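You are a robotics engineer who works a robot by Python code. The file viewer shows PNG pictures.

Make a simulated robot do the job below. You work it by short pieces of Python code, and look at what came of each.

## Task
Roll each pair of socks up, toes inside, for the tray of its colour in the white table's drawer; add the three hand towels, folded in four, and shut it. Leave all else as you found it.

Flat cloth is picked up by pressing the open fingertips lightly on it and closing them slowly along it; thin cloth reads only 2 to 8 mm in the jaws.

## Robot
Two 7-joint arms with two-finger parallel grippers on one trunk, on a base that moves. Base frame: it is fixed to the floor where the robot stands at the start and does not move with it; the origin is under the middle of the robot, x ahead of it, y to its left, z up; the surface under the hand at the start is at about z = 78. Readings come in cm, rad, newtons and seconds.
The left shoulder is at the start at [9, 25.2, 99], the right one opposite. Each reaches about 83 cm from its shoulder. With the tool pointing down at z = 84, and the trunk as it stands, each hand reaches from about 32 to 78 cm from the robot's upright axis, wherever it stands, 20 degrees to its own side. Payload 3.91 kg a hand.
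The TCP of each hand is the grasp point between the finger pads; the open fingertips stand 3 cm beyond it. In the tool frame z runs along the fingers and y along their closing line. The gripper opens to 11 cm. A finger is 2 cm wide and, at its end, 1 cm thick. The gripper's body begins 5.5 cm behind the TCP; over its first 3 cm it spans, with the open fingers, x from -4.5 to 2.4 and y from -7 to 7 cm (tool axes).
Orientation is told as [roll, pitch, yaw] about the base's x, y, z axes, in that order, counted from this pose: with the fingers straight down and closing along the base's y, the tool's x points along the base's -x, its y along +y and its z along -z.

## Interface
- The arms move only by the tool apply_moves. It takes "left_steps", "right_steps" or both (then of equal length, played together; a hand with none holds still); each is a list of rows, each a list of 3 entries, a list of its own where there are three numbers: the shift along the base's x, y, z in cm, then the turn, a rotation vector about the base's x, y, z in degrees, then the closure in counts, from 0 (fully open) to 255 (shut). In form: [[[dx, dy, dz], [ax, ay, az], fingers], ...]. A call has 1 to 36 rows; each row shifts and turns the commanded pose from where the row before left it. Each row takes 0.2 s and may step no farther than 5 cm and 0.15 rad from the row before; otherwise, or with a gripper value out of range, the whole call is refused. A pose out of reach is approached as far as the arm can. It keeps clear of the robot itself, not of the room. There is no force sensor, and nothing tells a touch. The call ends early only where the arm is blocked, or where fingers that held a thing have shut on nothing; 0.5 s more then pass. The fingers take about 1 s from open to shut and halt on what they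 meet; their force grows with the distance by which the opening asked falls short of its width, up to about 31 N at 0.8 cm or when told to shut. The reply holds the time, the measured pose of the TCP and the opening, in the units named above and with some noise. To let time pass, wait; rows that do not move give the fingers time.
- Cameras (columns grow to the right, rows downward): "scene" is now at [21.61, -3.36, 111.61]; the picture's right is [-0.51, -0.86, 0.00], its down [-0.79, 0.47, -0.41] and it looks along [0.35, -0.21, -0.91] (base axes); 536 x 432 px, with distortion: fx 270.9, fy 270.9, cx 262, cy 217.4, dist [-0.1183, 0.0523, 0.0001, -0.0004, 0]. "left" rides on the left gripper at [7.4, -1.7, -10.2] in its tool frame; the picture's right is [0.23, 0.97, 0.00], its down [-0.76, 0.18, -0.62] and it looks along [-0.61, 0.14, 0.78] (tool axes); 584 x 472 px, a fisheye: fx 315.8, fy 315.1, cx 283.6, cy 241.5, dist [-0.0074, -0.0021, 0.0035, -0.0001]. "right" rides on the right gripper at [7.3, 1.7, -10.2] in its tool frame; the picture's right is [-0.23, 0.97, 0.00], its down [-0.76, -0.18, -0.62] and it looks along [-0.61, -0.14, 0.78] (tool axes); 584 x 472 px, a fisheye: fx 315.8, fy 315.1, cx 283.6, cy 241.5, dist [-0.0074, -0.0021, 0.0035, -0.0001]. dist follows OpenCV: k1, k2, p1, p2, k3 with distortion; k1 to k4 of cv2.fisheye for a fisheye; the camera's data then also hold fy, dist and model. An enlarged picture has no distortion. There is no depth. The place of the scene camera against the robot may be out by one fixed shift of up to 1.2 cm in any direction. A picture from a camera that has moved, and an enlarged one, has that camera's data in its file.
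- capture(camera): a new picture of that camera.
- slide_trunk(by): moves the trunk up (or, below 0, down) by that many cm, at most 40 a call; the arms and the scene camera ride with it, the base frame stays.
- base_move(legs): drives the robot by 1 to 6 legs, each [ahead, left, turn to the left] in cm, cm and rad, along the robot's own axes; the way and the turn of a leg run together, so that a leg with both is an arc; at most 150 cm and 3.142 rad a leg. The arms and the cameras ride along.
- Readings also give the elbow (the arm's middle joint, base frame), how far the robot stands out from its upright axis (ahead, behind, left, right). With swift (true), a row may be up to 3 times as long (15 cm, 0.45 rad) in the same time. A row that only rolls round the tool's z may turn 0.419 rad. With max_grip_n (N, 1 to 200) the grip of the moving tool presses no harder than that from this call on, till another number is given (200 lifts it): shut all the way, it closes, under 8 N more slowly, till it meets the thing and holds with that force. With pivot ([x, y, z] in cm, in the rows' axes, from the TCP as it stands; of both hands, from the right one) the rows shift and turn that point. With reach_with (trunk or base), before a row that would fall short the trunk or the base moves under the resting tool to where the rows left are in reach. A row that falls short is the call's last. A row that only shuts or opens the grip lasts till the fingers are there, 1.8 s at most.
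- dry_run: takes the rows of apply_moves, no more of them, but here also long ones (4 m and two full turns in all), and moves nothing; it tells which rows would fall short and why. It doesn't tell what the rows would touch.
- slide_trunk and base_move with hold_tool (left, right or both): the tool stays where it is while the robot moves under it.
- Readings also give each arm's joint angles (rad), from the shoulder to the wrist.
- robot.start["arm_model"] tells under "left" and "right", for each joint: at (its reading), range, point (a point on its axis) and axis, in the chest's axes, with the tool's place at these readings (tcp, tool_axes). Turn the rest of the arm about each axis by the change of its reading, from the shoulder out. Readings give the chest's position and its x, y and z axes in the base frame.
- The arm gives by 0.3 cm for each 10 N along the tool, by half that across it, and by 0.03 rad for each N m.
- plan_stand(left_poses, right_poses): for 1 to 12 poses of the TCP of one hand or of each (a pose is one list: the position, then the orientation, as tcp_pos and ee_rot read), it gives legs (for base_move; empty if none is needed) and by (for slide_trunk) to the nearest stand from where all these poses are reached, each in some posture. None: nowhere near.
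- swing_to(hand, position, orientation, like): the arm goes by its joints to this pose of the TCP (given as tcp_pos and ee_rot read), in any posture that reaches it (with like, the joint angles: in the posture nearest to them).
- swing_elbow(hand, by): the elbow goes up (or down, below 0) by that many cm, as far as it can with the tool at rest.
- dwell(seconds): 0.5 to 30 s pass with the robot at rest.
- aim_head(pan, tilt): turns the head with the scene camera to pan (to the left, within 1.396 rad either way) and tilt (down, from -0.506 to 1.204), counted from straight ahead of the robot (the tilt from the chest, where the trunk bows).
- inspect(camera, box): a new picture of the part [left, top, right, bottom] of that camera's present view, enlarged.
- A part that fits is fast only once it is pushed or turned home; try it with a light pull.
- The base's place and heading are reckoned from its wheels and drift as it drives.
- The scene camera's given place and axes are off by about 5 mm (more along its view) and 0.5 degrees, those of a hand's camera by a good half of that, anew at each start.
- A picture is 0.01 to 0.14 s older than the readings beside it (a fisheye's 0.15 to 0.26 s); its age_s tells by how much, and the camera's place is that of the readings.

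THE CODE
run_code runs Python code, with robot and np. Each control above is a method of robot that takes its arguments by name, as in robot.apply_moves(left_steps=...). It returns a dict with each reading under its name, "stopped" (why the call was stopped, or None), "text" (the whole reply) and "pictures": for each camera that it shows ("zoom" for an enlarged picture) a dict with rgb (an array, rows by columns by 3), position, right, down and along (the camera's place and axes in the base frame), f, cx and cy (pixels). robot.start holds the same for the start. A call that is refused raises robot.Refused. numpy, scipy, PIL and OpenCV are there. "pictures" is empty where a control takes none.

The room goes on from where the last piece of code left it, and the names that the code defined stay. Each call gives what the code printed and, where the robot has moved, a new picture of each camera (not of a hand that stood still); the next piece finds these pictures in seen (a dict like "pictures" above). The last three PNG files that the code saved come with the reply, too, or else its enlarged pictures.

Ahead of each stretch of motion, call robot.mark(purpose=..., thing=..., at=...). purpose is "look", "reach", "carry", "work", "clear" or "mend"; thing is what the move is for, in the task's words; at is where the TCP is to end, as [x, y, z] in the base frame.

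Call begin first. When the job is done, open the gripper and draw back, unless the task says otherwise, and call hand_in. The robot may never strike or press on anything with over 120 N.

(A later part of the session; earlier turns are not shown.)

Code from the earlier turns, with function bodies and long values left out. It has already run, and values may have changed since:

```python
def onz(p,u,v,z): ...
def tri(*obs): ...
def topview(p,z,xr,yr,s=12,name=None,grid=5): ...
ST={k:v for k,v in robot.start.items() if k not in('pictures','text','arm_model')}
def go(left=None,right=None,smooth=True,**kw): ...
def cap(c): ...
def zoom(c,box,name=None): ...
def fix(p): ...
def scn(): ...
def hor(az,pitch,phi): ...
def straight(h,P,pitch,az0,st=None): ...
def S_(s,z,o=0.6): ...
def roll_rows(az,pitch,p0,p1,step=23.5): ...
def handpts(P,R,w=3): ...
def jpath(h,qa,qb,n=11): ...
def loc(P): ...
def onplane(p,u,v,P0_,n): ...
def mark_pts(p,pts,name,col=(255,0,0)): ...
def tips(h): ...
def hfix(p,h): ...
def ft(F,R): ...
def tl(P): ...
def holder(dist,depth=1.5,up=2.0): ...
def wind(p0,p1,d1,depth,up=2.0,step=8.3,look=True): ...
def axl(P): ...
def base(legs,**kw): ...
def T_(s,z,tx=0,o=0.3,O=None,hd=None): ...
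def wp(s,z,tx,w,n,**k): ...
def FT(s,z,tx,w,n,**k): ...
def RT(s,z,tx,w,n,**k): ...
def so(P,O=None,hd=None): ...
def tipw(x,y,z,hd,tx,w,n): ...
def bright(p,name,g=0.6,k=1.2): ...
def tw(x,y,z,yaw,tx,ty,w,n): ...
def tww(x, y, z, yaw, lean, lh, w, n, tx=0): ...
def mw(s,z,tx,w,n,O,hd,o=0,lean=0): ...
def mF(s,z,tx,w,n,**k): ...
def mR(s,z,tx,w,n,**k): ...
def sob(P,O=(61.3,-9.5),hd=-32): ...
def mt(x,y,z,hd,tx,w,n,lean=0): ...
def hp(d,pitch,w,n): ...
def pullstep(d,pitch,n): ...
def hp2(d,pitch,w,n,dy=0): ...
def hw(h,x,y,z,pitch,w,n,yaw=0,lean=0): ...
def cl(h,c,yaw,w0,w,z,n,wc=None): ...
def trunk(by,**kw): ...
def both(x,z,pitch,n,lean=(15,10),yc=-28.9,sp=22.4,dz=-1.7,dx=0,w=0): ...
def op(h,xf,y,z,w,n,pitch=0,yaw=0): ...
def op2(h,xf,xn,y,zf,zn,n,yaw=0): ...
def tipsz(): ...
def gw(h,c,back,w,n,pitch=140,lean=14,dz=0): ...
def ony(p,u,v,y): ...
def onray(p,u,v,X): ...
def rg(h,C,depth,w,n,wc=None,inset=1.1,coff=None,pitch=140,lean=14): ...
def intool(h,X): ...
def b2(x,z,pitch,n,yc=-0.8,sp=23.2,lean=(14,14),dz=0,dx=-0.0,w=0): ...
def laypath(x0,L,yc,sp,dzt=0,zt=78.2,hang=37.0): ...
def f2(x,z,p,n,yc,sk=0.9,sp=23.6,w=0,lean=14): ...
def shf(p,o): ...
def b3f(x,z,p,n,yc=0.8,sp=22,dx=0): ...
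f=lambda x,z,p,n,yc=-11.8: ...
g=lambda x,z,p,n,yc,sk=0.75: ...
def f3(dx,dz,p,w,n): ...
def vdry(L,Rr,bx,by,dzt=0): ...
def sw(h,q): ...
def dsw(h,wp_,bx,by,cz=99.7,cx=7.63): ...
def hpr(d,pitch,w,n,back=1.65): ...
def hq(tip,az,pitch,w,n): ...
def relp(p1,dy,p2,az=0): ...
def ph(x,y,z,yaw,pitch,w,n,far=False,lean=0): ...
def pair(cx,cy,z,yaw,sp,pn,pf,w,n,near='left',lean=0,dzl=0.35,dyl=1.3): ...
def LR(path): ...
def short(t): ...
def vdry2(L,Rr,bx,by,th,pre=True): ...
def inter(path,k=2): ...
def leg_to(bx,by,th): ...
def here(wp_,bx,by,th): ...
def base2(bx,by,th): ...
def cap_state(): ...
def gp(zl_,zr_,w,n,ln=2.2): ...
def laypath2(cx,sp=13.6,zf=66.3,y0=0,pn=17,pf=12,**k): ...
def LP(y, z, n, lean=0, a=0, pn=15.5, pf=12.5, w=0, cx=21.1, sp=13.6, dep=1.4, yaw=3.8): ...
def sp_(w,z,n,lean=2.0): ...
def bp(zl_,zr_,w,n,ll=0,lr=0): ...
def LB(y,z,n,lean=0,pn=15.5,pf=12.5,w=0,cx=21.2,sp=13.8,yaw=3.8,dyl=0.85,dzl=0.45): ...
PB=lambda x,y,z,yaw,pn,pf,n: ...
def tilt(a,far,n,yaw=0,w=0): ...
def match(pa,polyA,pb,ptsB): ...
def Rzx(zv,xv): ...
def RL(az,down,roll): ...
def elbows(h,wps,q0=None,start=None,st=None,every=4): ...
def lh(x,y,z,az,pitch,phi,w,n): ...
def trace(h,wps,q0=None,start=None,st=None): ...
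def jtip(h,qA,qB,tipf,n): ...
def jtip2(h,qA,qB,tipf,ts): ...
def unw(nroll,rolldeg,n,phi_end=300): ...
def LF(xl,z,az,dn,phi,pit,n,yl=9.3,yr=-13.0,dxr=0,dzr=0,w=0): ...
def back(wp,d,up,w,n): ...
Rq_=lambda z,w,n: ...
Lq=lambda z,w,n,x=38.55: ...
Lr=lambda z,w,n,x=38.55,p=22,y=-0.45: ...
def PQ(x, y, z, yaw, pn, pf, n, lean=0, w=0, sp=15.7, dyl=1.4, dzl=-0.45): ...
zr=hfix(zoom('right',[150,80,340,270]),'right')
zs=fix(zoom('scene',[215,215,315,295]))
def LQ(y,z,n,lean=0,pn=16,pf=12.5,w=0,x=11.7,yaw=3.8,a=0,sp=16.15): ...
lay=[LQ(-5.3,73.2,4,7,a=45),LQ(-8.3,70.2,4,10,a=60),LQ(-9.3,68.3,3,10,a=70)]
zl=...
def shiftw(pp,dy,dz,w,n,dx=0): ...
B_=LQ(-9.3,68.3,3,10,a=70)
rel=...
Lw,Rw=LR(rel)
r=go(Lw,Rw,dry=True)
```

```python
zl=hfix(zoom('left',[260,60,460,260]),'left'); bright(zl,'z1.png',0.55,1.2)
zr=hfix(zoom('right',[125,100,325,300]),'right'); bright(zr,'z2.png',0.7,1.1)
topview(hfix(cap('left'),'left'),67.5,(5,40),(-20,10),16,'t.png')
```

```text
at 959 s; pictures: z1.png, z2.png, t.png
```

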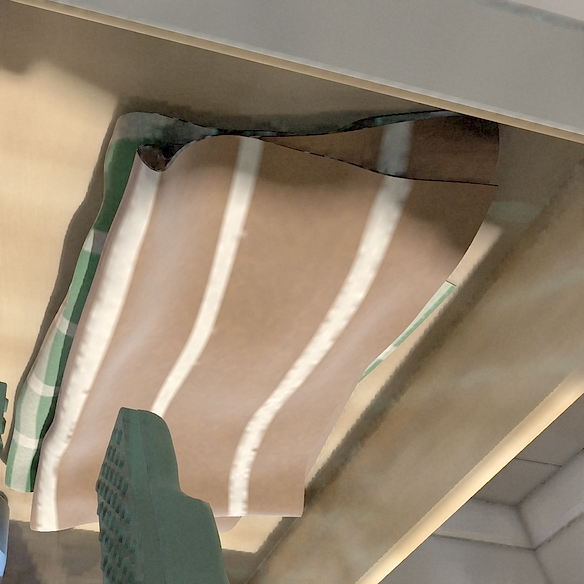

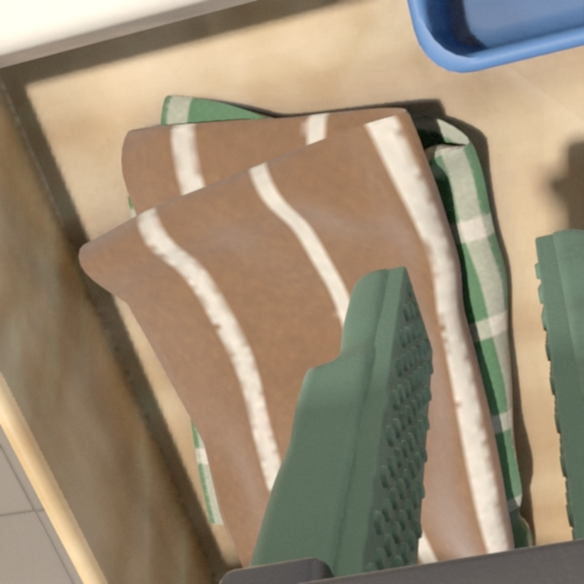

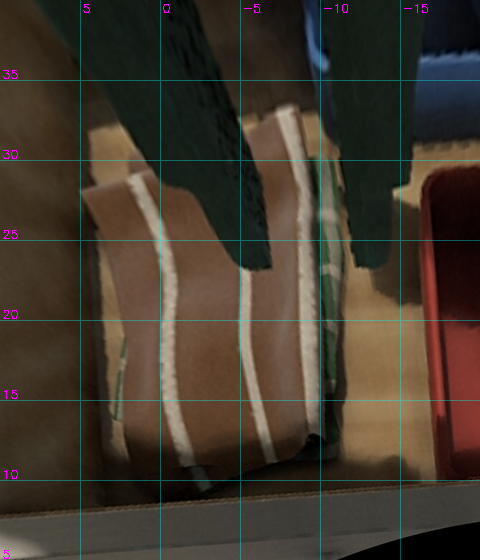

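```python
zls=shf(zl,np.array([0.4,-1.2,-0.35]))
o=match(zls,[(239,513),(243,450),(262,410),(320,340),(370,250),(397,180)],zr,[(148,213),(172,250),(200,275),(228,320),(245,360),(258,420),(270,480)])
print(tri((zls,302,516),(zr,82,250)),tri((zls,33,530),(zr,405,112)))
ps=scn(); zs=fix(zoom('scene',[318,70,448,170])); bright(zs,'z1.png',0.9,1.0)
topview(zs,78.4,(58,90),(-30,6),18,'t.png')
```

```text
(148, 213) [239. 513.] [29.6  0.9 66.9] [0.07, 0.07]
(172, 250) [239. 510.] [28.3  0.  67.8] [0.01, 0.01]
(200, 275) [241. 484.] [27.  -0.4 67.1] [0.0, 0.0]
(228, 320) [298. 366.] [23.4  1.9 61.5] [0.0, 0.0]
(245, 360) [301. 363.] [22.   0.8 63.2] [0.0, 0.0]
(258, 420) [240. 500.] [22.9 -3.3 71.9] [0.0, 0.0]
(270, 480) [239. 513.] [21.6 -4.2 73.8] [0.13, 0.13]
(array([28.58,  4.03, 67.1 ]), [0.01, 0.01]) (array([31.76, -9.9 , 68.79]), [0.15, 0.15])
at 959 s; pictures: z1.png, t.png
```

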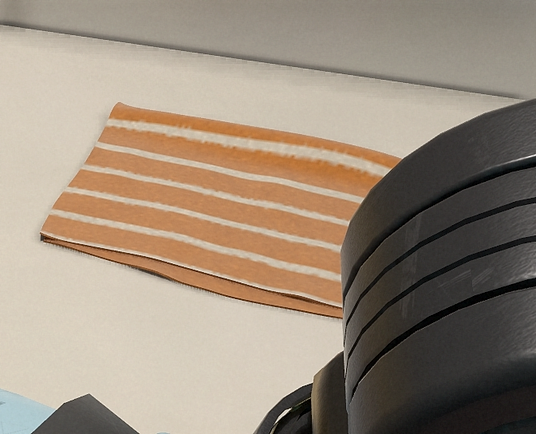

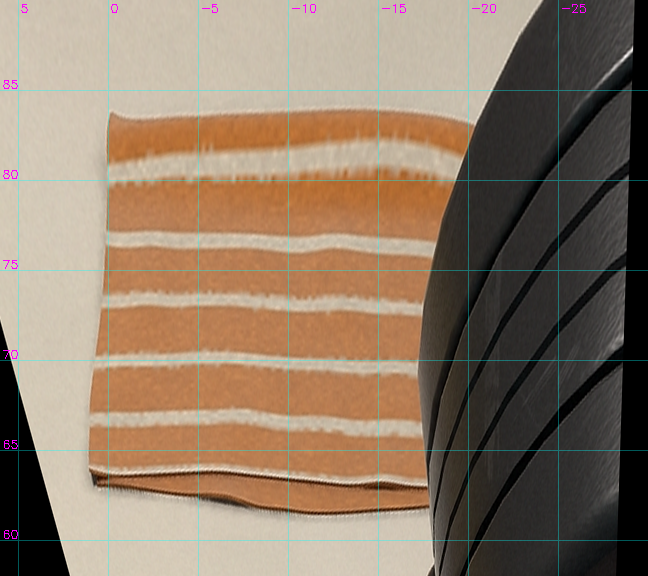

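```python
b=ST['robot x, y, heading']; B3=(b[0],b[1],np.degrees(b[2]))
for (x,y,yaw) in ((38.5,-13.5,-3),(38.5,-10,-10),(38.5,-7,-10),(38.5,-5,-12),(38.5,-3,-12),(40,-5,-15),(38.5,-3,-3)):
    out=[]
    for pn in (22,30):
        P1=PQ(x-6,y,88,yaw,pn,18,1,sp=16.5); P2=PQ(x,y,82,yaw,pn,18,1,w=5,sp=16.5); P3=PQ(x,y,78,yaw,pn,18,1,w=5,sp=16.5,dzl=0.4); P4=PQ(x-2,y+1,91,yaw*0.7,23,16,1,sp=16.5)
        Lw,Rw=LR([P1,P2,P3,P4]); out.append(vdry2(Lw,Rw,*B3))
    print(x,y,yaw,out)
for pf in (25,30,35,40):
    for yaw in (-3,-12):
        W_=[ph(45,-13,86,yaw,pf,7,1,True),ph(65.3,-13.6,81,yaw,pf,7,1,True),ph(65.3,-13.6,77.9,yaw,pf,7,1,True),ph(41.5,-5,77.9,yaw,pf,7,1,True)]
        print(pf,yaw,vdry2(None,W_,*B3))
```

```text
38.5 -13.5 -3 ['OK', 'OK']
38.5 -10 -10 ['OK', 'OK']
38.5 -7 -10 ['OK', 'OK']
38.5 -5 -12 ['OK', 'OK']
38.5 -3 -12 ['OK', 'OK']
40 -5 -15 ['OK', 'OK']
38.5 -3 -3 ['OK', 'OK']
25 -3 OK
25 -12 right : row 2, 3 (row 2: the arm is stretched; short by 0.8 cm and 0.0 rad
30 -3 OK
30 -12 OK
35 -3 OK
35 -12 OK
40 -3 OK
40 -12 OK
at 959 s; pictures: scene
```

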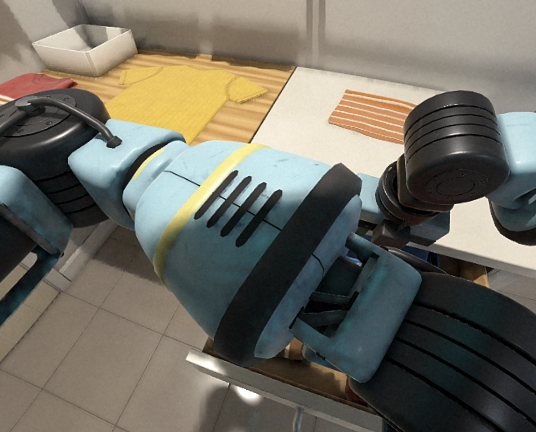

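```python
Dg=lambda x,z,n,w=8,pf=30,y=-13.4:ph(x,y,z,-2.5,pf,w,n,True)
Rw=[Dg(38,83.5,4,4,19,-13.1),Dg(56,83,6,7,27),Dg(64.6,80.3,4),Dg(65.2,78.7,3),Dg(65.2,78.2,2)]
r=go(None,Rw,dry=True); e=elbows('right',Rw)
if 'every row' in r['text']:
    robot.mark(purpose='reach',thing='orange hand towel',at=[float(v) for v in Rw[-1][0]])
    go(None,Rw); tipsz()
```

```text
right rows 19 max step 3.15 max deg 2.41
every row is in reach
right elbow lowest [ 28.8 -30.4  98.6] row 18 end [ 28.8 -30.4  98.6] q [ 2.14  0.29 -1.56  0.65  1.16 -1.15 -2.31]
left [ 12.01 -12.97  83.36] err [ 0.04  0.01 -0.07] rot err [ 0.08  0.05 -0.34] w 2.18 q [ 2.21 -0.14 -1.54  2.04  1.35 -1.72  1.86] elb [11.9, 16.19, 101.0]
right [ 63.83 -13.12  80.82] err [0.13 0.21 0.02] rot err [-0.15  0.1   0.2 ] w 7.96 q [ 2.13  0.27 -1.54  0.61  1.15 -1.16 -2.33] elb [28.71, -29.79, 98.5]
t 963.5 base [-20.84, -14.22, 0.341] chest [-14.29, -11.99, 101.51]
left [ 12.76 -11.68  80.54] [ 12.89 -13.85  80.42]
right [ 65.16 -17.16  78.23] [65.48 -9.21 78.21]
at 964 s; pictures: scene, right
```

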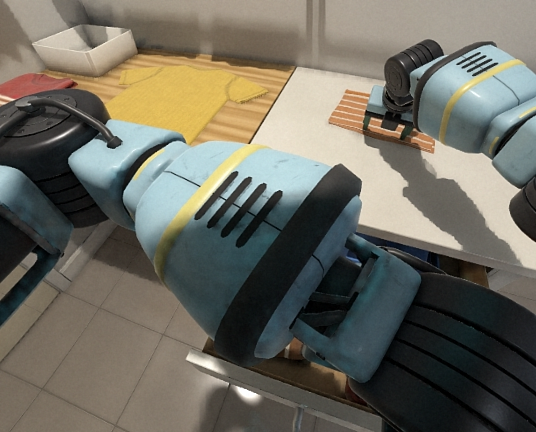

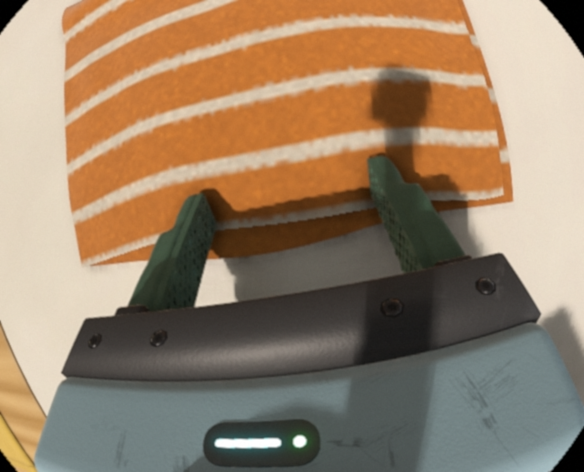

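```python
pr=hfix(cap('right'),'right')
for nm,uv in (('upper hem',(300,219)),('lower hem',(300,250)),('L corner',(82,266)),('R corner',(512,202)),('R upper',(503,194))): print(nm,onz(pr,*uv,77.8).round(2))
zs=fix(zoom('scene',[345,105,435,165])); bright(zs,'z1.png',0.7,1.05)
```

```text
upper hem [ 63.97 -13.56  77.8 ]
lower hem [ 62.45 -13.2   77.8 ]
L corner [64.38  0.82 77.8 ]
R corner [ 62.42 -25.37  77.8 ]
R upper [ 62.97 -24.81  77.8 ]
at 964 s; pictures: z1.png
```

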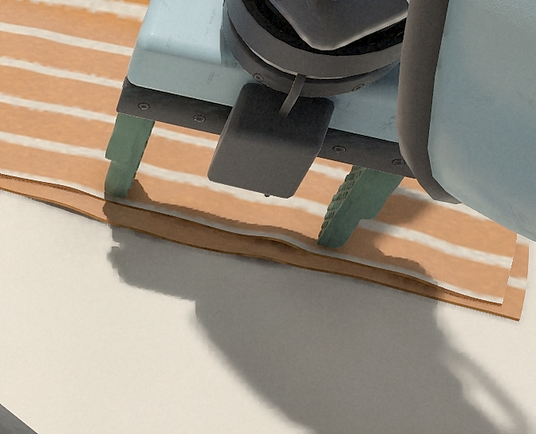

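```python
robot.mark(purpose='work',thing='orange hand towel: draw it to the front of the table',at=[float(v) for v in Dg(41.5,78.03,1)[0]])
go(None,[Dg(65.3,78.02,2),Dg(63.5,78.02,3),Dg(59.3,78.02,4,pf=29)]); tipsz()
ps=scn(); topview(ps,78.4,(45,90),(-32,8),13,'t.png')
```

```text
left [ 11.98 -12.97  83.37] err [ 0.01  0.01 -0.06] rot err [ 0.08  0.05 -0.34] w 2.18 q [ 2.21 -0.14 -1.54  2.04  1.35 -1.72  1.86] elb [11.9, 16.19, 101.0]
right [ 57.96 -13.25  80.86] err [0.11 0.09 0.22] rot err [-0.17 -0.39  0.09] w 7.96 q [ 2.15  0.48 -1.6   1.11  1.1  -1.26 -2.04] elb [29.11, -36.7, 99.09]
t 965.7 base [-20.84, -14.22, 0.341] chest [-14.31, -11.99, 101.47]
left [ 12.73 -11.68  80.55] [ 12.86 -13.85  80.43]
right [ 59.26 -17.3   78.26] [59.6  -9.34 78.24]
at 966 s; pictures: scene, right, t.png
```

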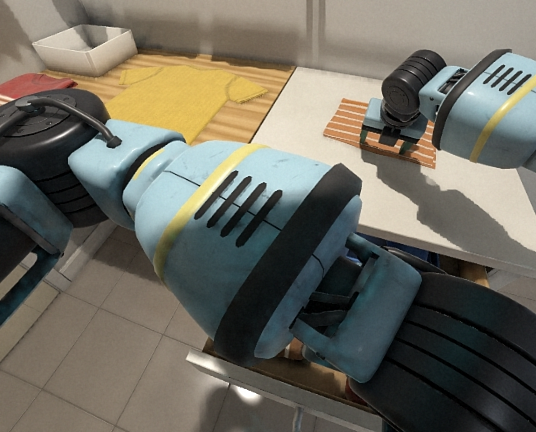

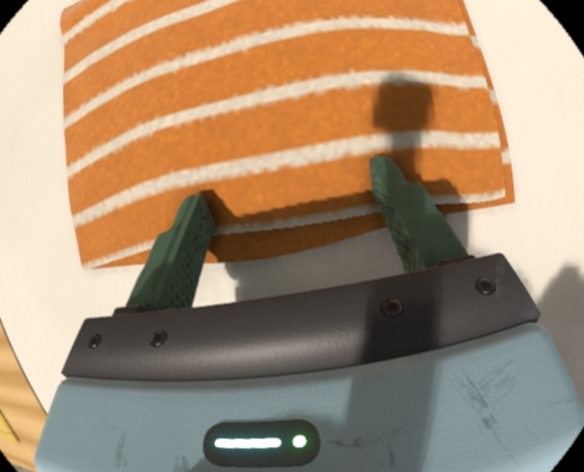

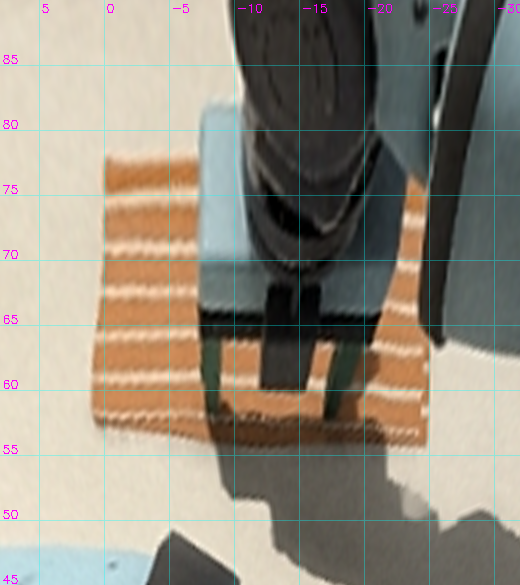

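```python
Rw=[Dg(50,78.0,5,pf=27),Dg(41.0,77.95,6,pf=24)]
r=go(None,Rw,dry=True); e=elbows('right',Rw)
if 'every row' in r['text']:
    go(None,Rw); tipsz()
    pr=hfix(cap('right'),'right'); topview(pr,77.9,(30,66),(-32,6),15,'t.png')
```

```text
right rows 11 max step 1.98 max deg 0.5
every row is in reach
right elbow lowest [ 29.  -38.1  99.1] row 0 end [ 28.1 -43.6  99.4] q [ 2.16  0.69 -1.6   1.88  1.12 -1.54 -1.54]
left [ 11.99 -12.97  83.36] err [ 0.02  0.01 -0.07] rot err [ 0.08  0.05 -0.34] w 2.18 q [ 2.21 -0.14 -1.54  2.04  1.35 -1.72  1.86] elb [11.9, 16.19, 101.0]
right [ 39.95 -13.19  80.99] err [0.17 0.16 0.3 ] rot err [-0.12 -0.29  0.24] w 7.96 q [ 2.18  0.68 -1.61  1.88  1.12 -1.53 -1.55] elb [28.09, -43.4, 99.71]
t 968.3 base [-20.84, -14.22, 0.341] chest [-14.3, -11.99, 101.45]
left [ 12.74 -11.68  80.54] [ 12.87 -13.85  80.42]
right [ 41.03 -17.22  78.26] [41.34 -9.27 78.25]
at 968 s; pictures: scene, right, t.png
```

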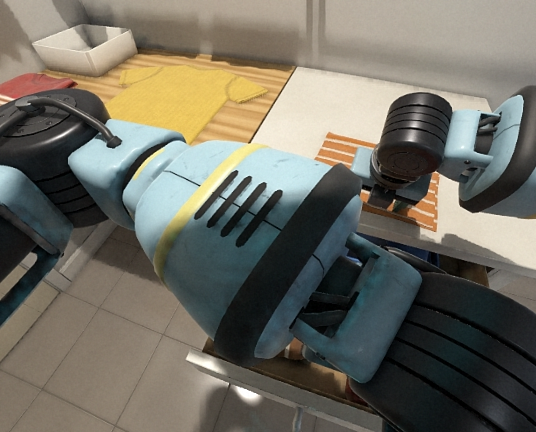

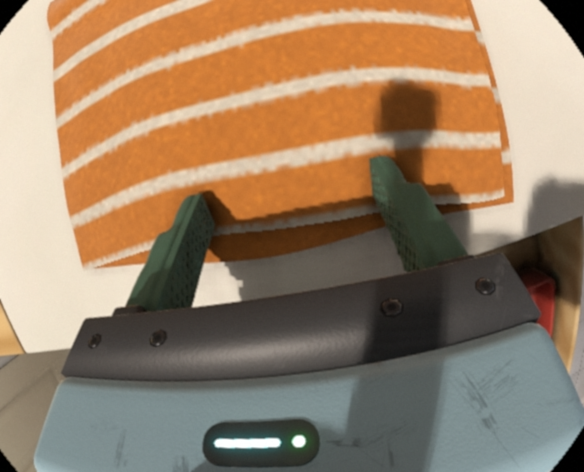

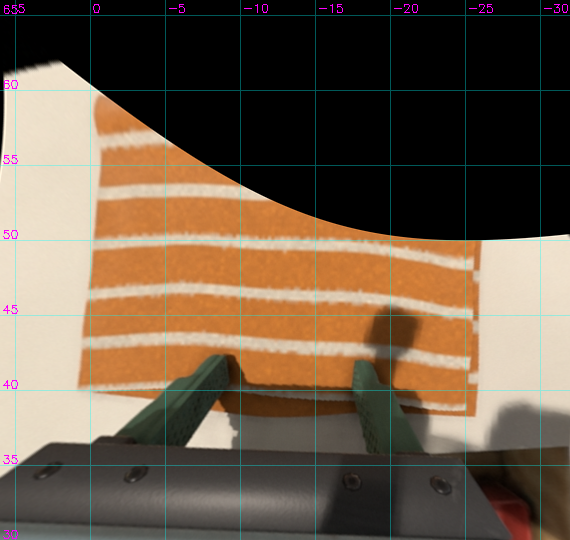

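```python
Rq_=lambda z,w,n,x=56.0,y=-13.35,p=18:ph(x,y,z,-2.5,p,w,n,far=True)
Lq=lambda z,w,n,x=38.9,y=-11.1,p=26:ph(x,y,z,-2.5,p,w,n)
Rw=[Dg(41.2,79.3,2,pf=24),Rq_(82.5,6.6,4,x=48,p=21),Rq_(81.3,5.6,5),(None,None,None,3)]
Lw=[ph(14,-12.6,82,3,17,2.6,2),ph(23,-11.8,84.5,1,21,4.2,4),Lq(83,5.6,5,x=36.5),Lq(81,5.6,3,x=38.4)]
r=go(Lw,Rw,dry=True); e=elbows('left',Lw); e=elbows('right',Rw)
if 'every row' in r['text']:
    robot.mark(purpose='reach',thing='orange hand towel: middle line for the second fold',at=[float(v) for v in Lw[-1][0]])
    go(Lw,Rw); tipsz()
    pr=hfix(cap('right'),'right'); topview(pr,78.0,(44,66),(-30,4),17,'t.png')
    pl=hfix(cap('left'),'left'); topview(pl,78.3,(33,50),(-27,5),20,'t2.png',grid=2)
    ps=scn(); topview(ps,67.5,(2,38),(-20,10),16,'t3.png')
```

```text
left rows 14 max step 3.19 max deg 1.63
right rows 14 max step 2.4 max deg 0.75
every row is in reach
left elbow lowest [ 12.   15.2 100.4] row 13 end [ 12.   15.2 100.4] q [ 2.19 -0.17 -1.56  1.27  1.17 -1.36  1.09]
right elbow lowest [ 28.1 -43.6  99.9] row 0 end [ 29.1 -36.5 101. ] q [ 2.21  0.47 -1.55  1.09  1.31 -1.44 -2.13]
left [ 37.15 -11.02  83.57] err [ 0.06  0.02 -0.13] rot err [-0.15  0.17 -0.38] w 5.58 q [ 2.19 -0.16 -1.55  1.27  1.17 -1.36  1.08] elb [11.99, 15.31, 100.2]
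right [ 55.18 -13.11  84.08] err [ 0.11  0.2  -0.07] rot err [-0.1   0.19  0.2 ] w 5.65 q [ 2.21  0.46 -1.54  1.07  1.31 -1.44 -2.13] elb [29.2, -36.08, 101.0]
t 971.5 base [-20.84, -14.22, 0.341] chest [-14.27, -12.0, 101.49]
left [38.6  -8.31 80.86] [ 38.32 -13.88  80.88]
right [ 55.98 -15.98  81.23] [ 56.21 -10.33  81.22]
at 972 s; pictures: scene, right, left, t.png, t2.png, t3.png
```

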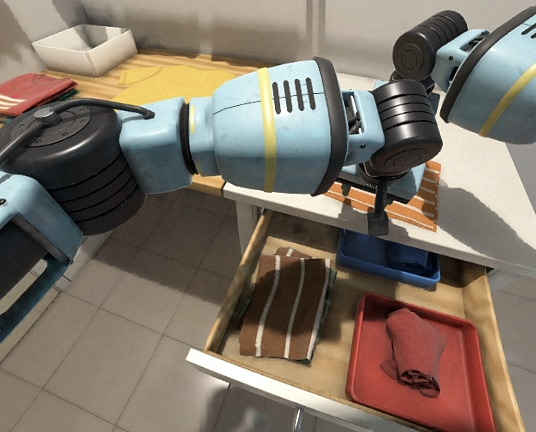

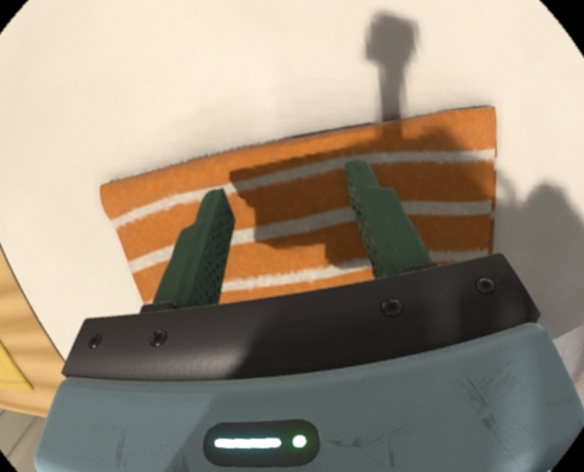

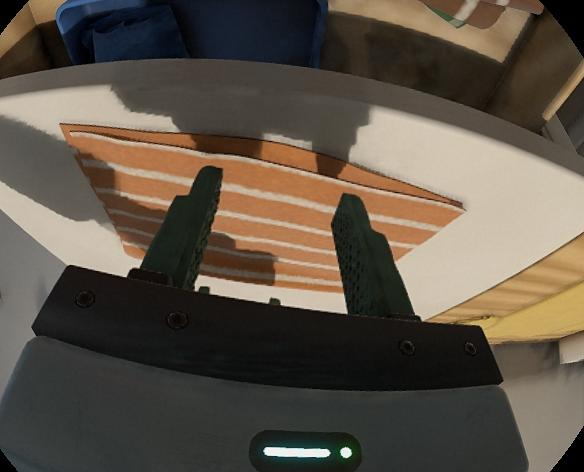

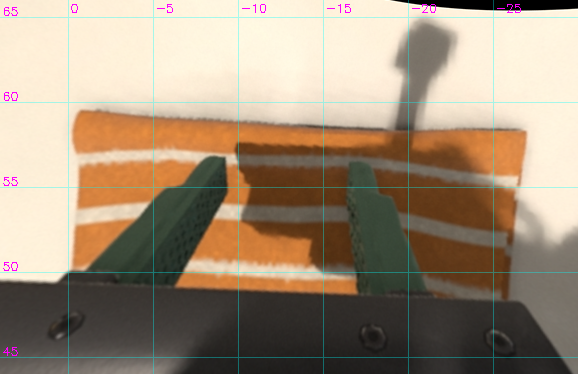

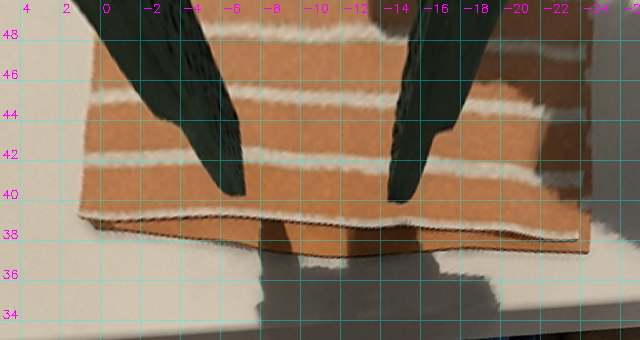

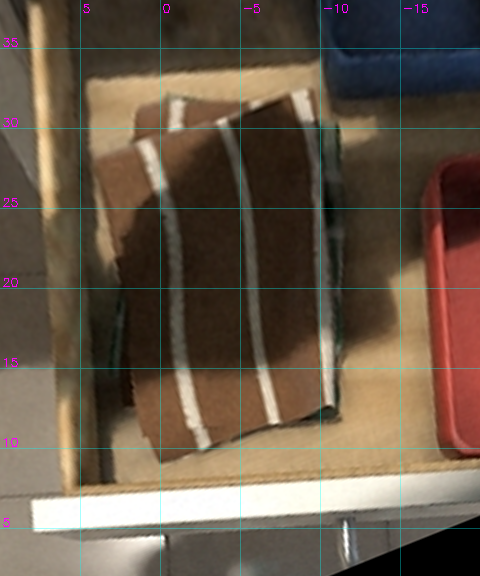

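```python
Rq_=lambda z,w,n,x=56.0,y=-13.72,p=18:ph(x,y,z,-4,p,w,n,far=True)
Lq=lambda z,w,n,x=39.0,y=-11.58,p=29:ph(x,y,z,-4,p,w,n)
robot.mark(purpose='reach',thing='orange hand towel: pinch both layers on the middle line',at=[float(v) for v in Lq(78.25,0,1)[0]])
go([Lq(79.2,5.6,3),Lq(78.25,5.6,3),Lq(78.25,5.6,1)],[Rq_(79.0,5.6,3),Rq_(77.93,5.6,3),Rq_(77.93,5.6,1)]); tipsz()
zl=hfix(zoom('left',[170,90,400,320]),'left'); bright(zl,'z2.png',0.7,1.1)
```

```text
left [ 37.6  -11.43  81.24] err [0.05 0.05 0.37] rot err [ 0.13 -0.29 -0.33] w 5.58 q [ 2.14 -0.16 -1.59  1.29  1.07 -1.29  1.1 ] elb [11.98, 15.4, 98.69]
right [ 55.19 -13.5   80.9 ] err [0.11 0.16 0.12] rot err [-0.11  0.02  0.49] w 5.65 q [ 2.15  0.47 -1.55  1.08  1.27 -1.4  -2.1 ] elb [29.11, -36.4, 99.31]
t 973.0 base [-20.84, -14.22, 0.341] chest [-14.33, -12.01, 101.52]
left [39.27 -8.75 78.63] [ 38.85 -14.32  78.62]
right [ 55.94 -16.38  78.05] [ 56.29 -10.74  78.04]
at 973 s; pictures: scene, right, left, z2.png
```

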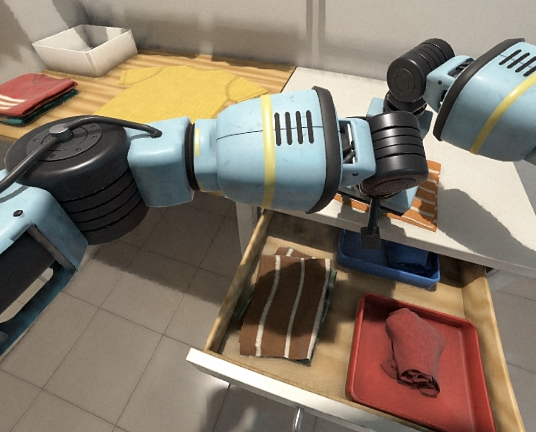

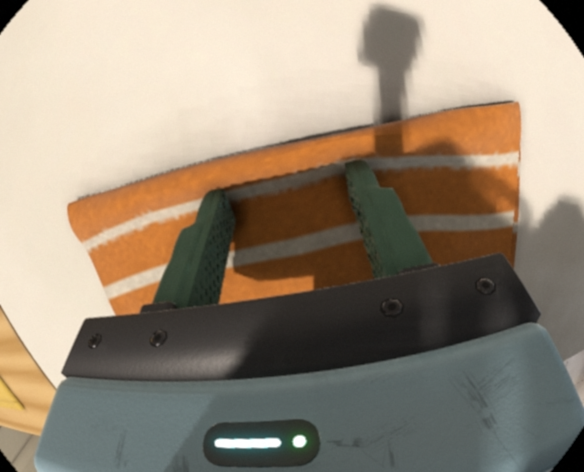

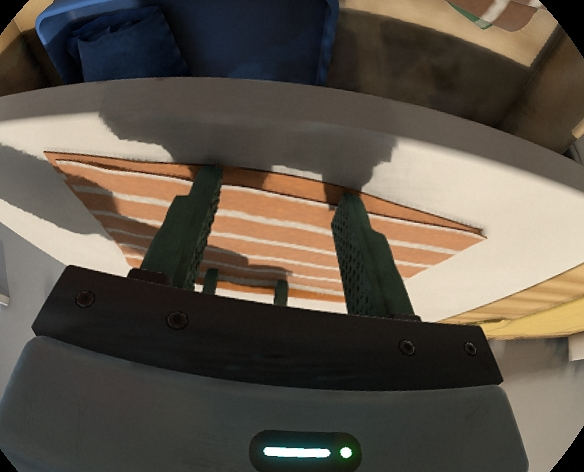

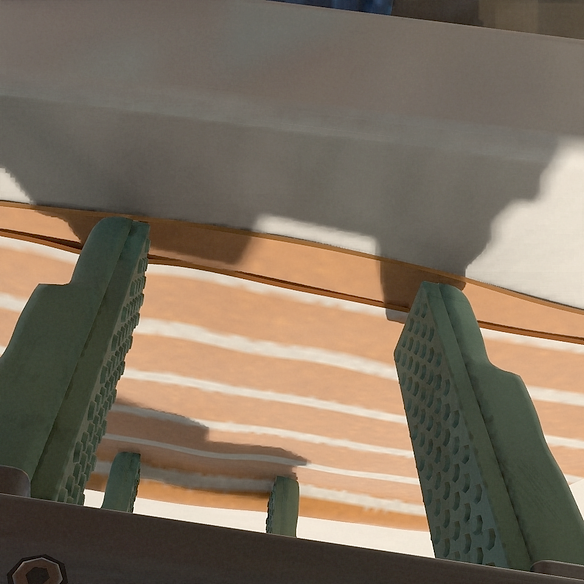

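```python
robot.mark(purpose='work',thing='orange hand towel: gather the middle ridge',at=[float(v) for v in Lq(78.5,0,1)[0]])
go([Lq(78.48,5.6,1),Lq(78.48,1.9,9)],[Rq_(77.93,5.6,1),Rq_(77.93,1.9,9)]); tipsz()
zl=hfix(zoom('left',[190,110,390,310]),'left'); bright(zl,'z2.png',0.7,1.1)
zr=hfix(zoom('right',[200,80,380,260]),'right'); bright(zr,'z3.png',0.7,1.1)
```

```text
left [ 37.58 -11.46  81.25] err [0.03 0.02 0.15] rot err [-0.01 -0.11 -0.18] w 1.87 q [ 2.15 -0.16 -1.61  1.29  1.09 -1.29  1.11] elb [12.01, 15.31, 99.01]
right [ 55.14 -13.49  80.9 ] err [0.06 0.17 0.12] rot err [0.   0.01 0.3 ] w 1.89 q [ 2.15  0.47 -1.55  1.08  1.27 -1.4  -2.1 ] elb [29.11, -36.4, 99.31]
t 977.0 base [-20.84, -14.22, 0.341] chest [-14.31, -12.01, 101.53]
left [ 39.1  -10.63  78.63] [ 38.97 -12.5   78.63]
right [ 56.   -14.49  78.05] [ 56.13 -12.61  78.05]
at 977 s; pictures: scene, right, left, z2.png, z3.png
```

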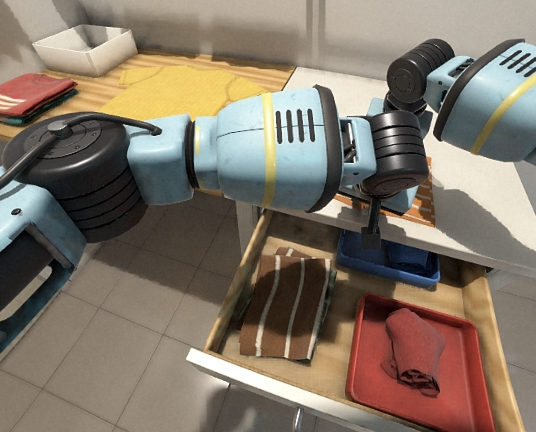

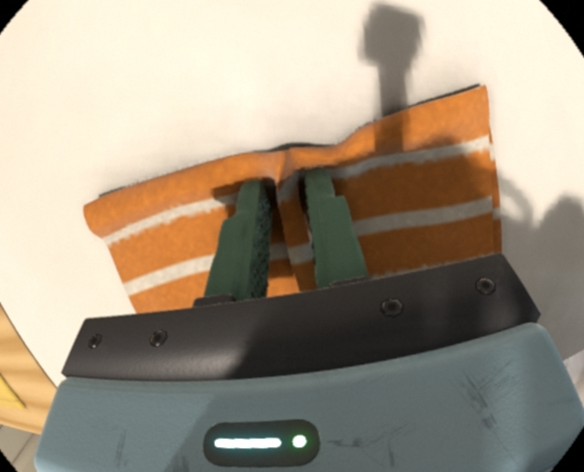

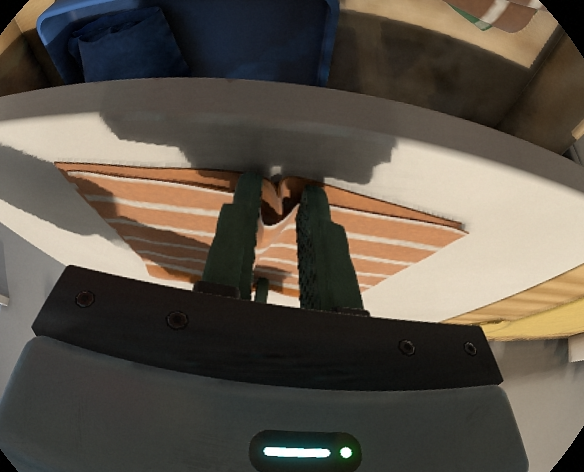

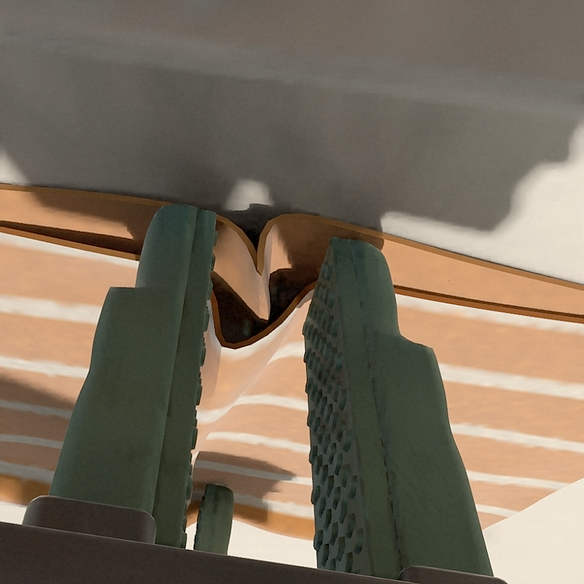

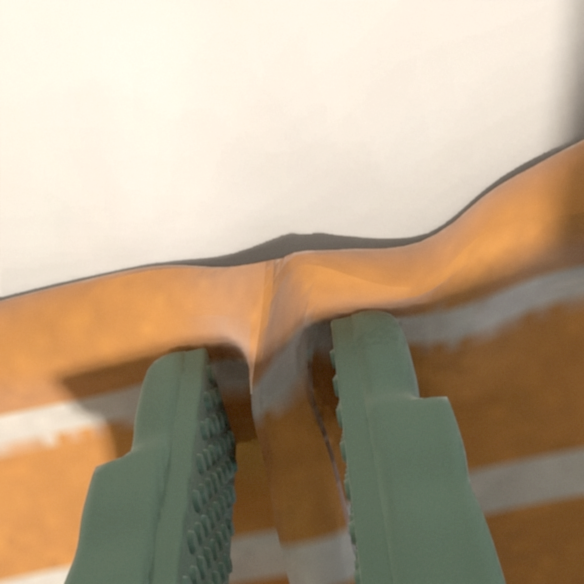

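```python
go([Lq(78.92,1.9,2,x=38.85,y=-11.65),Lq(78.92,0,5,x=38.82,y=-11.65),Lq(78.92,0,2,x=38.82,y=-11.65)],[Rq_(77.97,1.9,2),Rq_(78.05,0,5),Rq_(78.05,0,2)]); tipsz()
zl=hfix(zoom('left',[210,130,360,280]),'left'); bright(zl,'z2.png',0.6,1.15)
zr=hfix(zoom('right',[200,80,380,260]),'right'); bright(zr,'z3.png',0.7,1.1)
```

```text
left [ 37.38 -11.5   81.48] err [ 0.01  0.05 -0.06] rot err [ 0.09 -0.17 -0.24] w 0.23 q [ 2.15 -0.16 -1.6   1.3   1.09 -1.29  1.11] elb [12.01, 15.39, 99.2]
right [ 55.21 -13.49  80.92] err [0.13 0.17 0.02] rot err [-0.1   0.19  0.26] w 0.79 q [ 2.15  0.47 -1.54  1.07  1.27 -1.4  -2.1 ] elb [29.1, -36.29, 99.32]
t 984.8 base [-20.84, -14.22, 0.341] chest [-14.29, -12.01, 101.53]
left [ 38.85 -11.49  78.86] [ 38.83 -11.72  78.86]
right [ 56.1  -13.95  78.06] [ 56.15 -13.16  78.06]
at 985 s; pictures: scene, right, left, z2.png, z3.png
```

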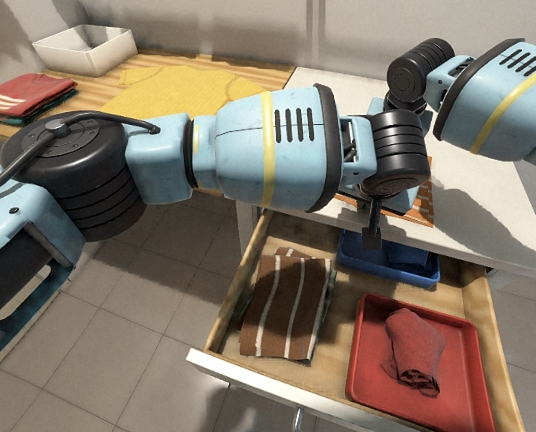

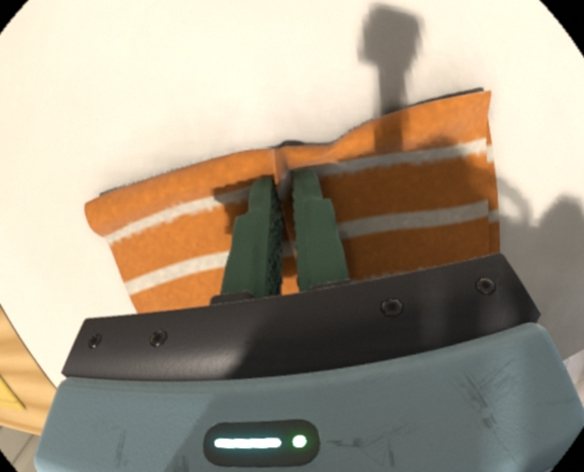

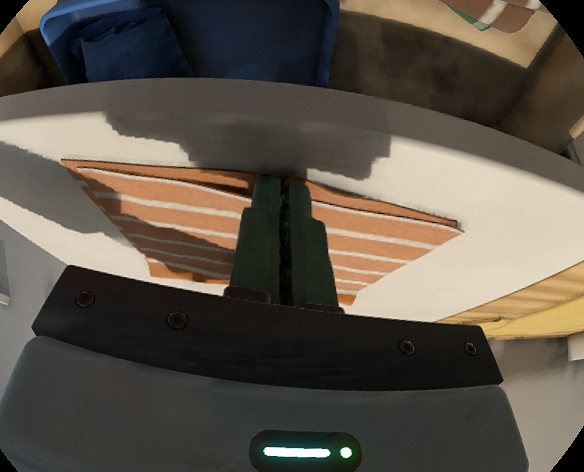

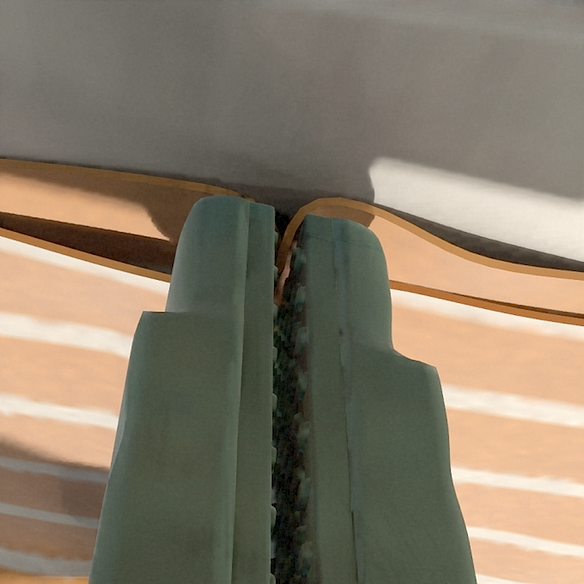

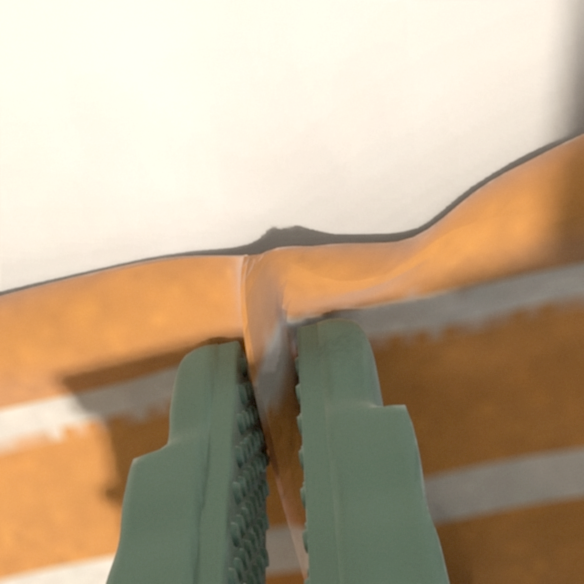

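```python
PO=lambda x,y,z,yaw,pn,pf,n,dzl=0.95,dyl=1.0,sp=17.3:PQ(x,y,z,yaw,pn,pf,n,0,0,sp,dyl,dzl)
path=[PO(38.75,-12.55,80,-4,28.5,18,4,0.9,0.9,17.28),PO(38.4,-12.3,83.2,-3.5,27,17.5,4)]
Lw,Rw=LR(path); r=go(Lw,Rw,dry=True)
if 'every row' in r['text']:
    robot.mark(purpose='work',thing='orange hand towel: lift the middle ridge for the second fold',at=[float(v) for v in Lw[-1][0]])
    go(Lw,Rw); tipsz()
    zl=hfix(zoom('left',[170,80,400,310]),'left'); bright(zl,'z2.png',0.7,1.1)
```

```text
left rows 8 max step 0.96 max deg 0.4
right rows 8 max step 0.94 max deg 0.18
every row is in reach
left [ 37.09 -11.15  86.79] err [ 0.05  0.07 -0.03] rot err [ 0.06  0.07 -0.37] w 0.23 q [ 2.23 -0.16 -1.51  1.28  1.19 -1.4   1.06] elb [12.01, 15.4, 101.71]
right [ 54.88 -13.12  86.04] err [ 0.11  0.18 -0.02] rot err [-0.21  0.21  0.19] w 0.29 q [ 2.24  0.46 -1.54  1.07  1.33 -1.48 -2.13] elb [29.1, -36.12, 102.02]
t 986.8 base [-20.84, -14.22, 0.341] chest [-14.28, -12.0, 101.49]
left [ 38.45 -11.12  84.12] [ 38.44 -11.35  84.12]
right [ 55.76 -13.33  83.18] [ 55.78 -13.04  83.18]
at 987 s; pictures: scene, right, left, z2.png
```

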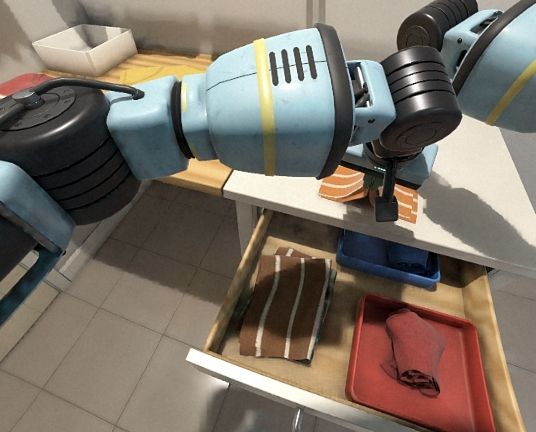

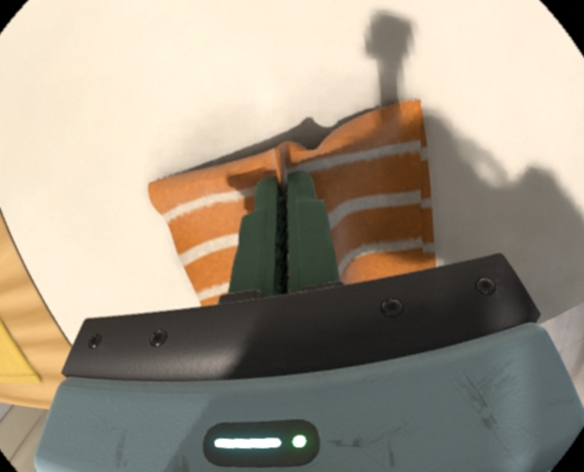

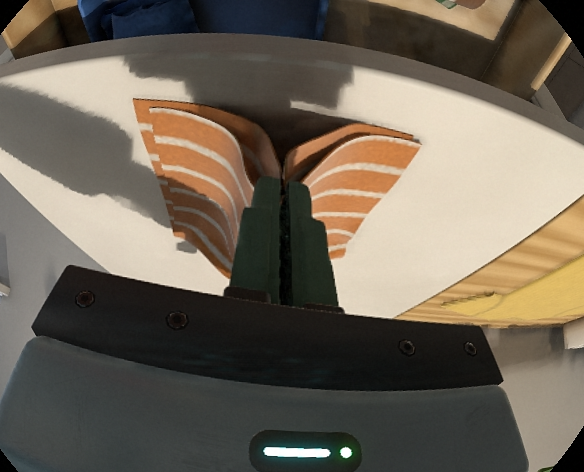

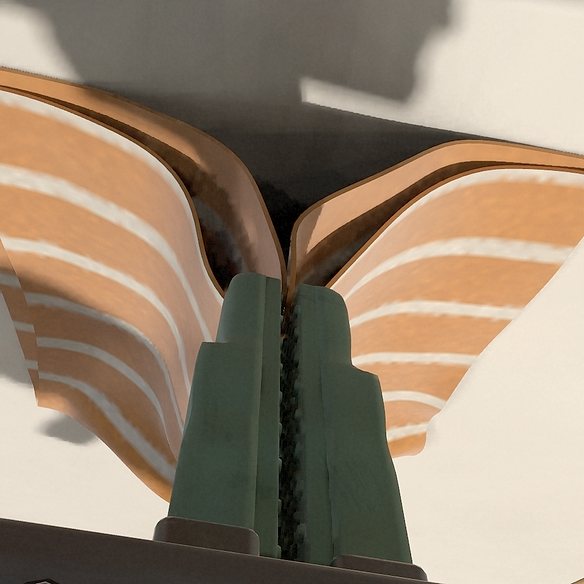

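```python
path=[PO(37.6,-11.9,87.5,-2.5,25,17,4),PO(35,-10,91.5,-1,22,16,4,1.05,1.15,17.35)]
Lw,Rw=LR(path); r=go(Lw,Rw,dry=True)
if 'every row' in r['text']:
    robot.mark(purpose='carry',thing='orange hand towel, folded in four, to the drawer',at=[float(v) for v in Lw[-1][0]])
    go(Lw,Rw); tipsz()
    zl=hfix(zoom('left',[170,30,400,290]),'left'); bright(zl,'z2.png',0.7,1.1)
    zs=fix(zoom('scene',[310,110,430,220])); bright(zs,'z1.png',0.7,1.1)
```

```text
left rows 8 max step 1.47 max deg 0.84
right rows 8 max step 1.47 max deg 0.45
every row is in reach
left [33.95 -8.76 95.28] err [ 0.07  0.07 -0.05] rot err [-0.16 -0.11 -0.15] w 0.23 q [ 2.36 -0.1  -1.39  1.34  1.36 -1.59  1.07] elb [11.19, 17.3, 106.4]
right [ 51.7  -10.12  94.34] err [ 0.18  0.17 -0.04] rot err [0.   0.3  0.22] w 0.29 q [ 2.36  0.4  -1.48  1.08  1.4  -1.64 -2.12] elb [28.7, -34.31, 105.98]
t 989.1 base [-20.84, -14.22, 0.341] chest [-14.27, -12.02, 101.6]
left [35.08 -8.68 92.5 ] [35.08 -8.91 92.5 ]
right [ 52.51 -10.28  91.45] [52.51 -9.99 91.45]
at 990 s; pictures: scene, right, left, z2.png, z1.png
```

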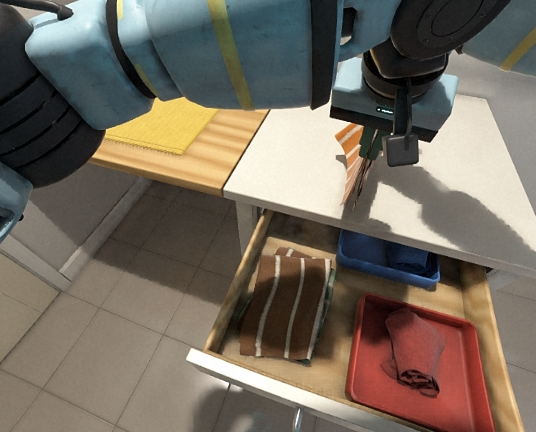

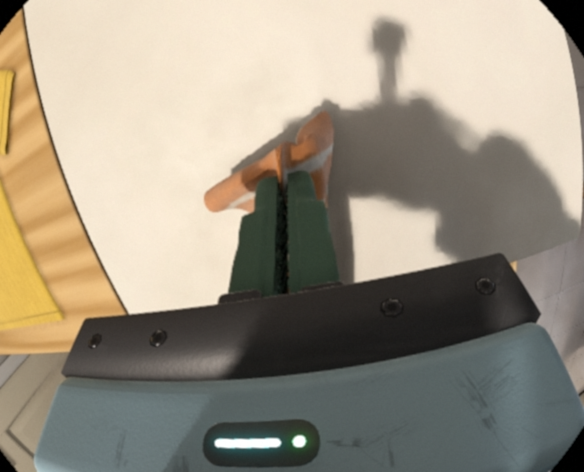

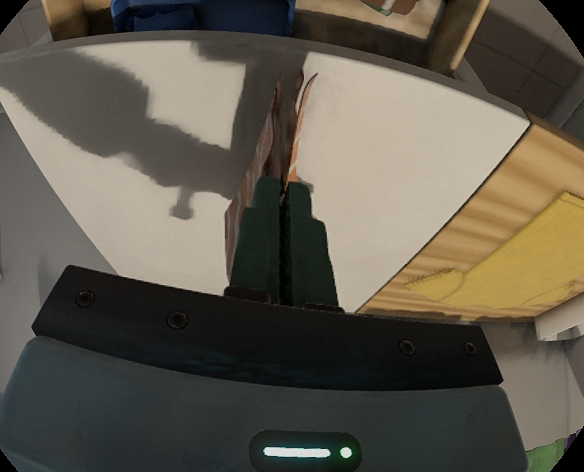

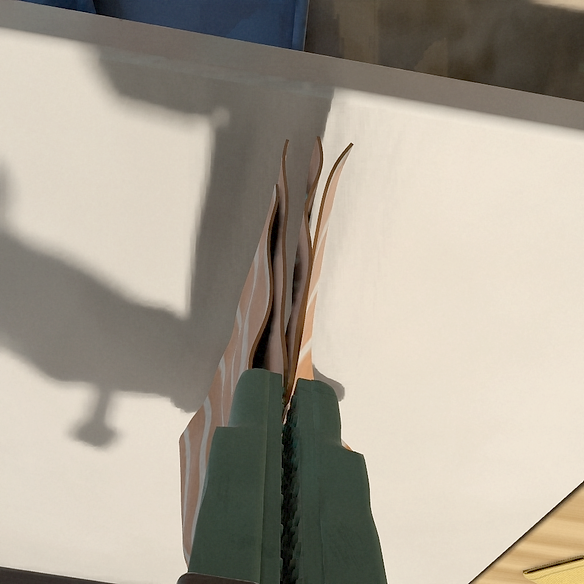

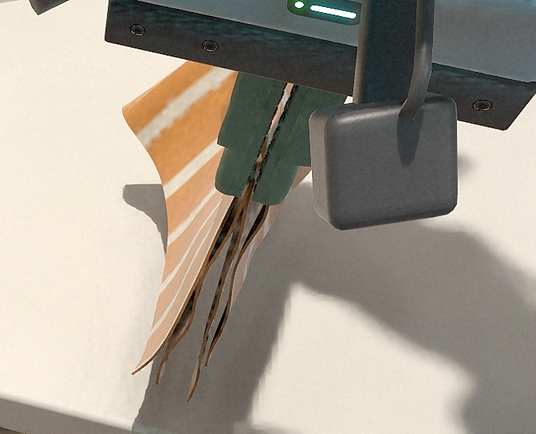

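```python
def LO(y,z,n,lean=0,pn=16,pf=12.5,w=0,x=11.4,yaw=3.8,a=0,sp=17.4):
    return PQ(x-0.066*(y+9.2),y-0.57,z,yaw,pn,pf,n,lean,w,sp,1.25-0.7*np.sin(np.radians(a)),0.4+0.7*np.cos(np.radians(a)))
lay=[PO(24,0,91.5,1.5,19,14,5,1.1,1.25,17.4),LO(11,88.5,6,pn=17),LO(12.5,81.5,4),LO(8.7,77.6,3),LO(4,76.7,3,a=15),LO(-0.5,75.7,3,3,a=30)]
Lw,Rw=LR(lay); r=go(Lw,Rw,dry=True); e=elbows('left',Lw); e=elbows('right',Rw)
lay2=[LO(-5.4,73.5,4,7,a=45),LO(-8.6,71,4,10,a=60),LO(-9.8,69.4,3,10,a=70)]
L2_,R2_=LR(lay+lay2); r2=go(L2_,R2_,dry=True); e=elbows('left',L2_); e=elbows('right',R2_)
if 'every row' in r['text'] and 'every row' in r2['text']:
    robot.mark(purpose='carry',thing='orange hand towel into the drawer',at=[float(v) for v in lay2[-1][0][0]])
    go(Lw,Rw); tipsz()
    zl=hfix(zoom('left',[250,110,420,280]),'left'); bright(zl,'z1.png',0.5,1.25)
    zr=hfix(zoom('right',[150,80,340,270]),'right'); bright(zr,'z2.png',0.7,1.1)
```

```text
left rows 24 max step 3.68 max deg 1.0
right rows 24 max step 3.77 max deg 1.0
left hand would fall short: row 16 (row 16: joint 4 at its end (1 is at the shoulder); short by 1.7 cm and 0.0 rad; another posture of the arm reaches the last pose; with reach_with the robot looks for a place from which the rows are in reach)
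left elbow lowest [ 7.1 29.  94.7] row 23 end [ 7.1 29.  94.7] q [ 2.01  0.27 -1.53  2.37  1.18 -1.79  1.76]
right elbow lowest [ 29.  -31.7  98.6] row 23 end [ 29.  -31.7  98.6] q [ 2.14  0.33 -1.61  1.83  1.28 -1.53 -1.35]
left rows 35 max step 3.68 max deg 1.0
right rows 35 max step 3.77 max deg 1.0
left hand would fall short: row 16 (row 16: joint 4 at its end (1 is at the shoulder); short by 1.7 cm and 0.0 rad; another posture of the arm reaches the last pose; with reach_with the robot looks for a place from which the rows are in reach)
left elbow lowest [10.7 16.6 91.5] row 34 end [10.7 16.6 91.5] q [ 1.93 -0.11 -1.73  2.04  1.07 -1.82  1.84]
right elbow lowest [ 27.6 -43.6  94.9] row 34 end [ 27.6 -43.6  94.9] q [ 2.    0.68 -1.68  2.09  1.08 -1.32 -1.37]
at 991 s; pictures: scene
```

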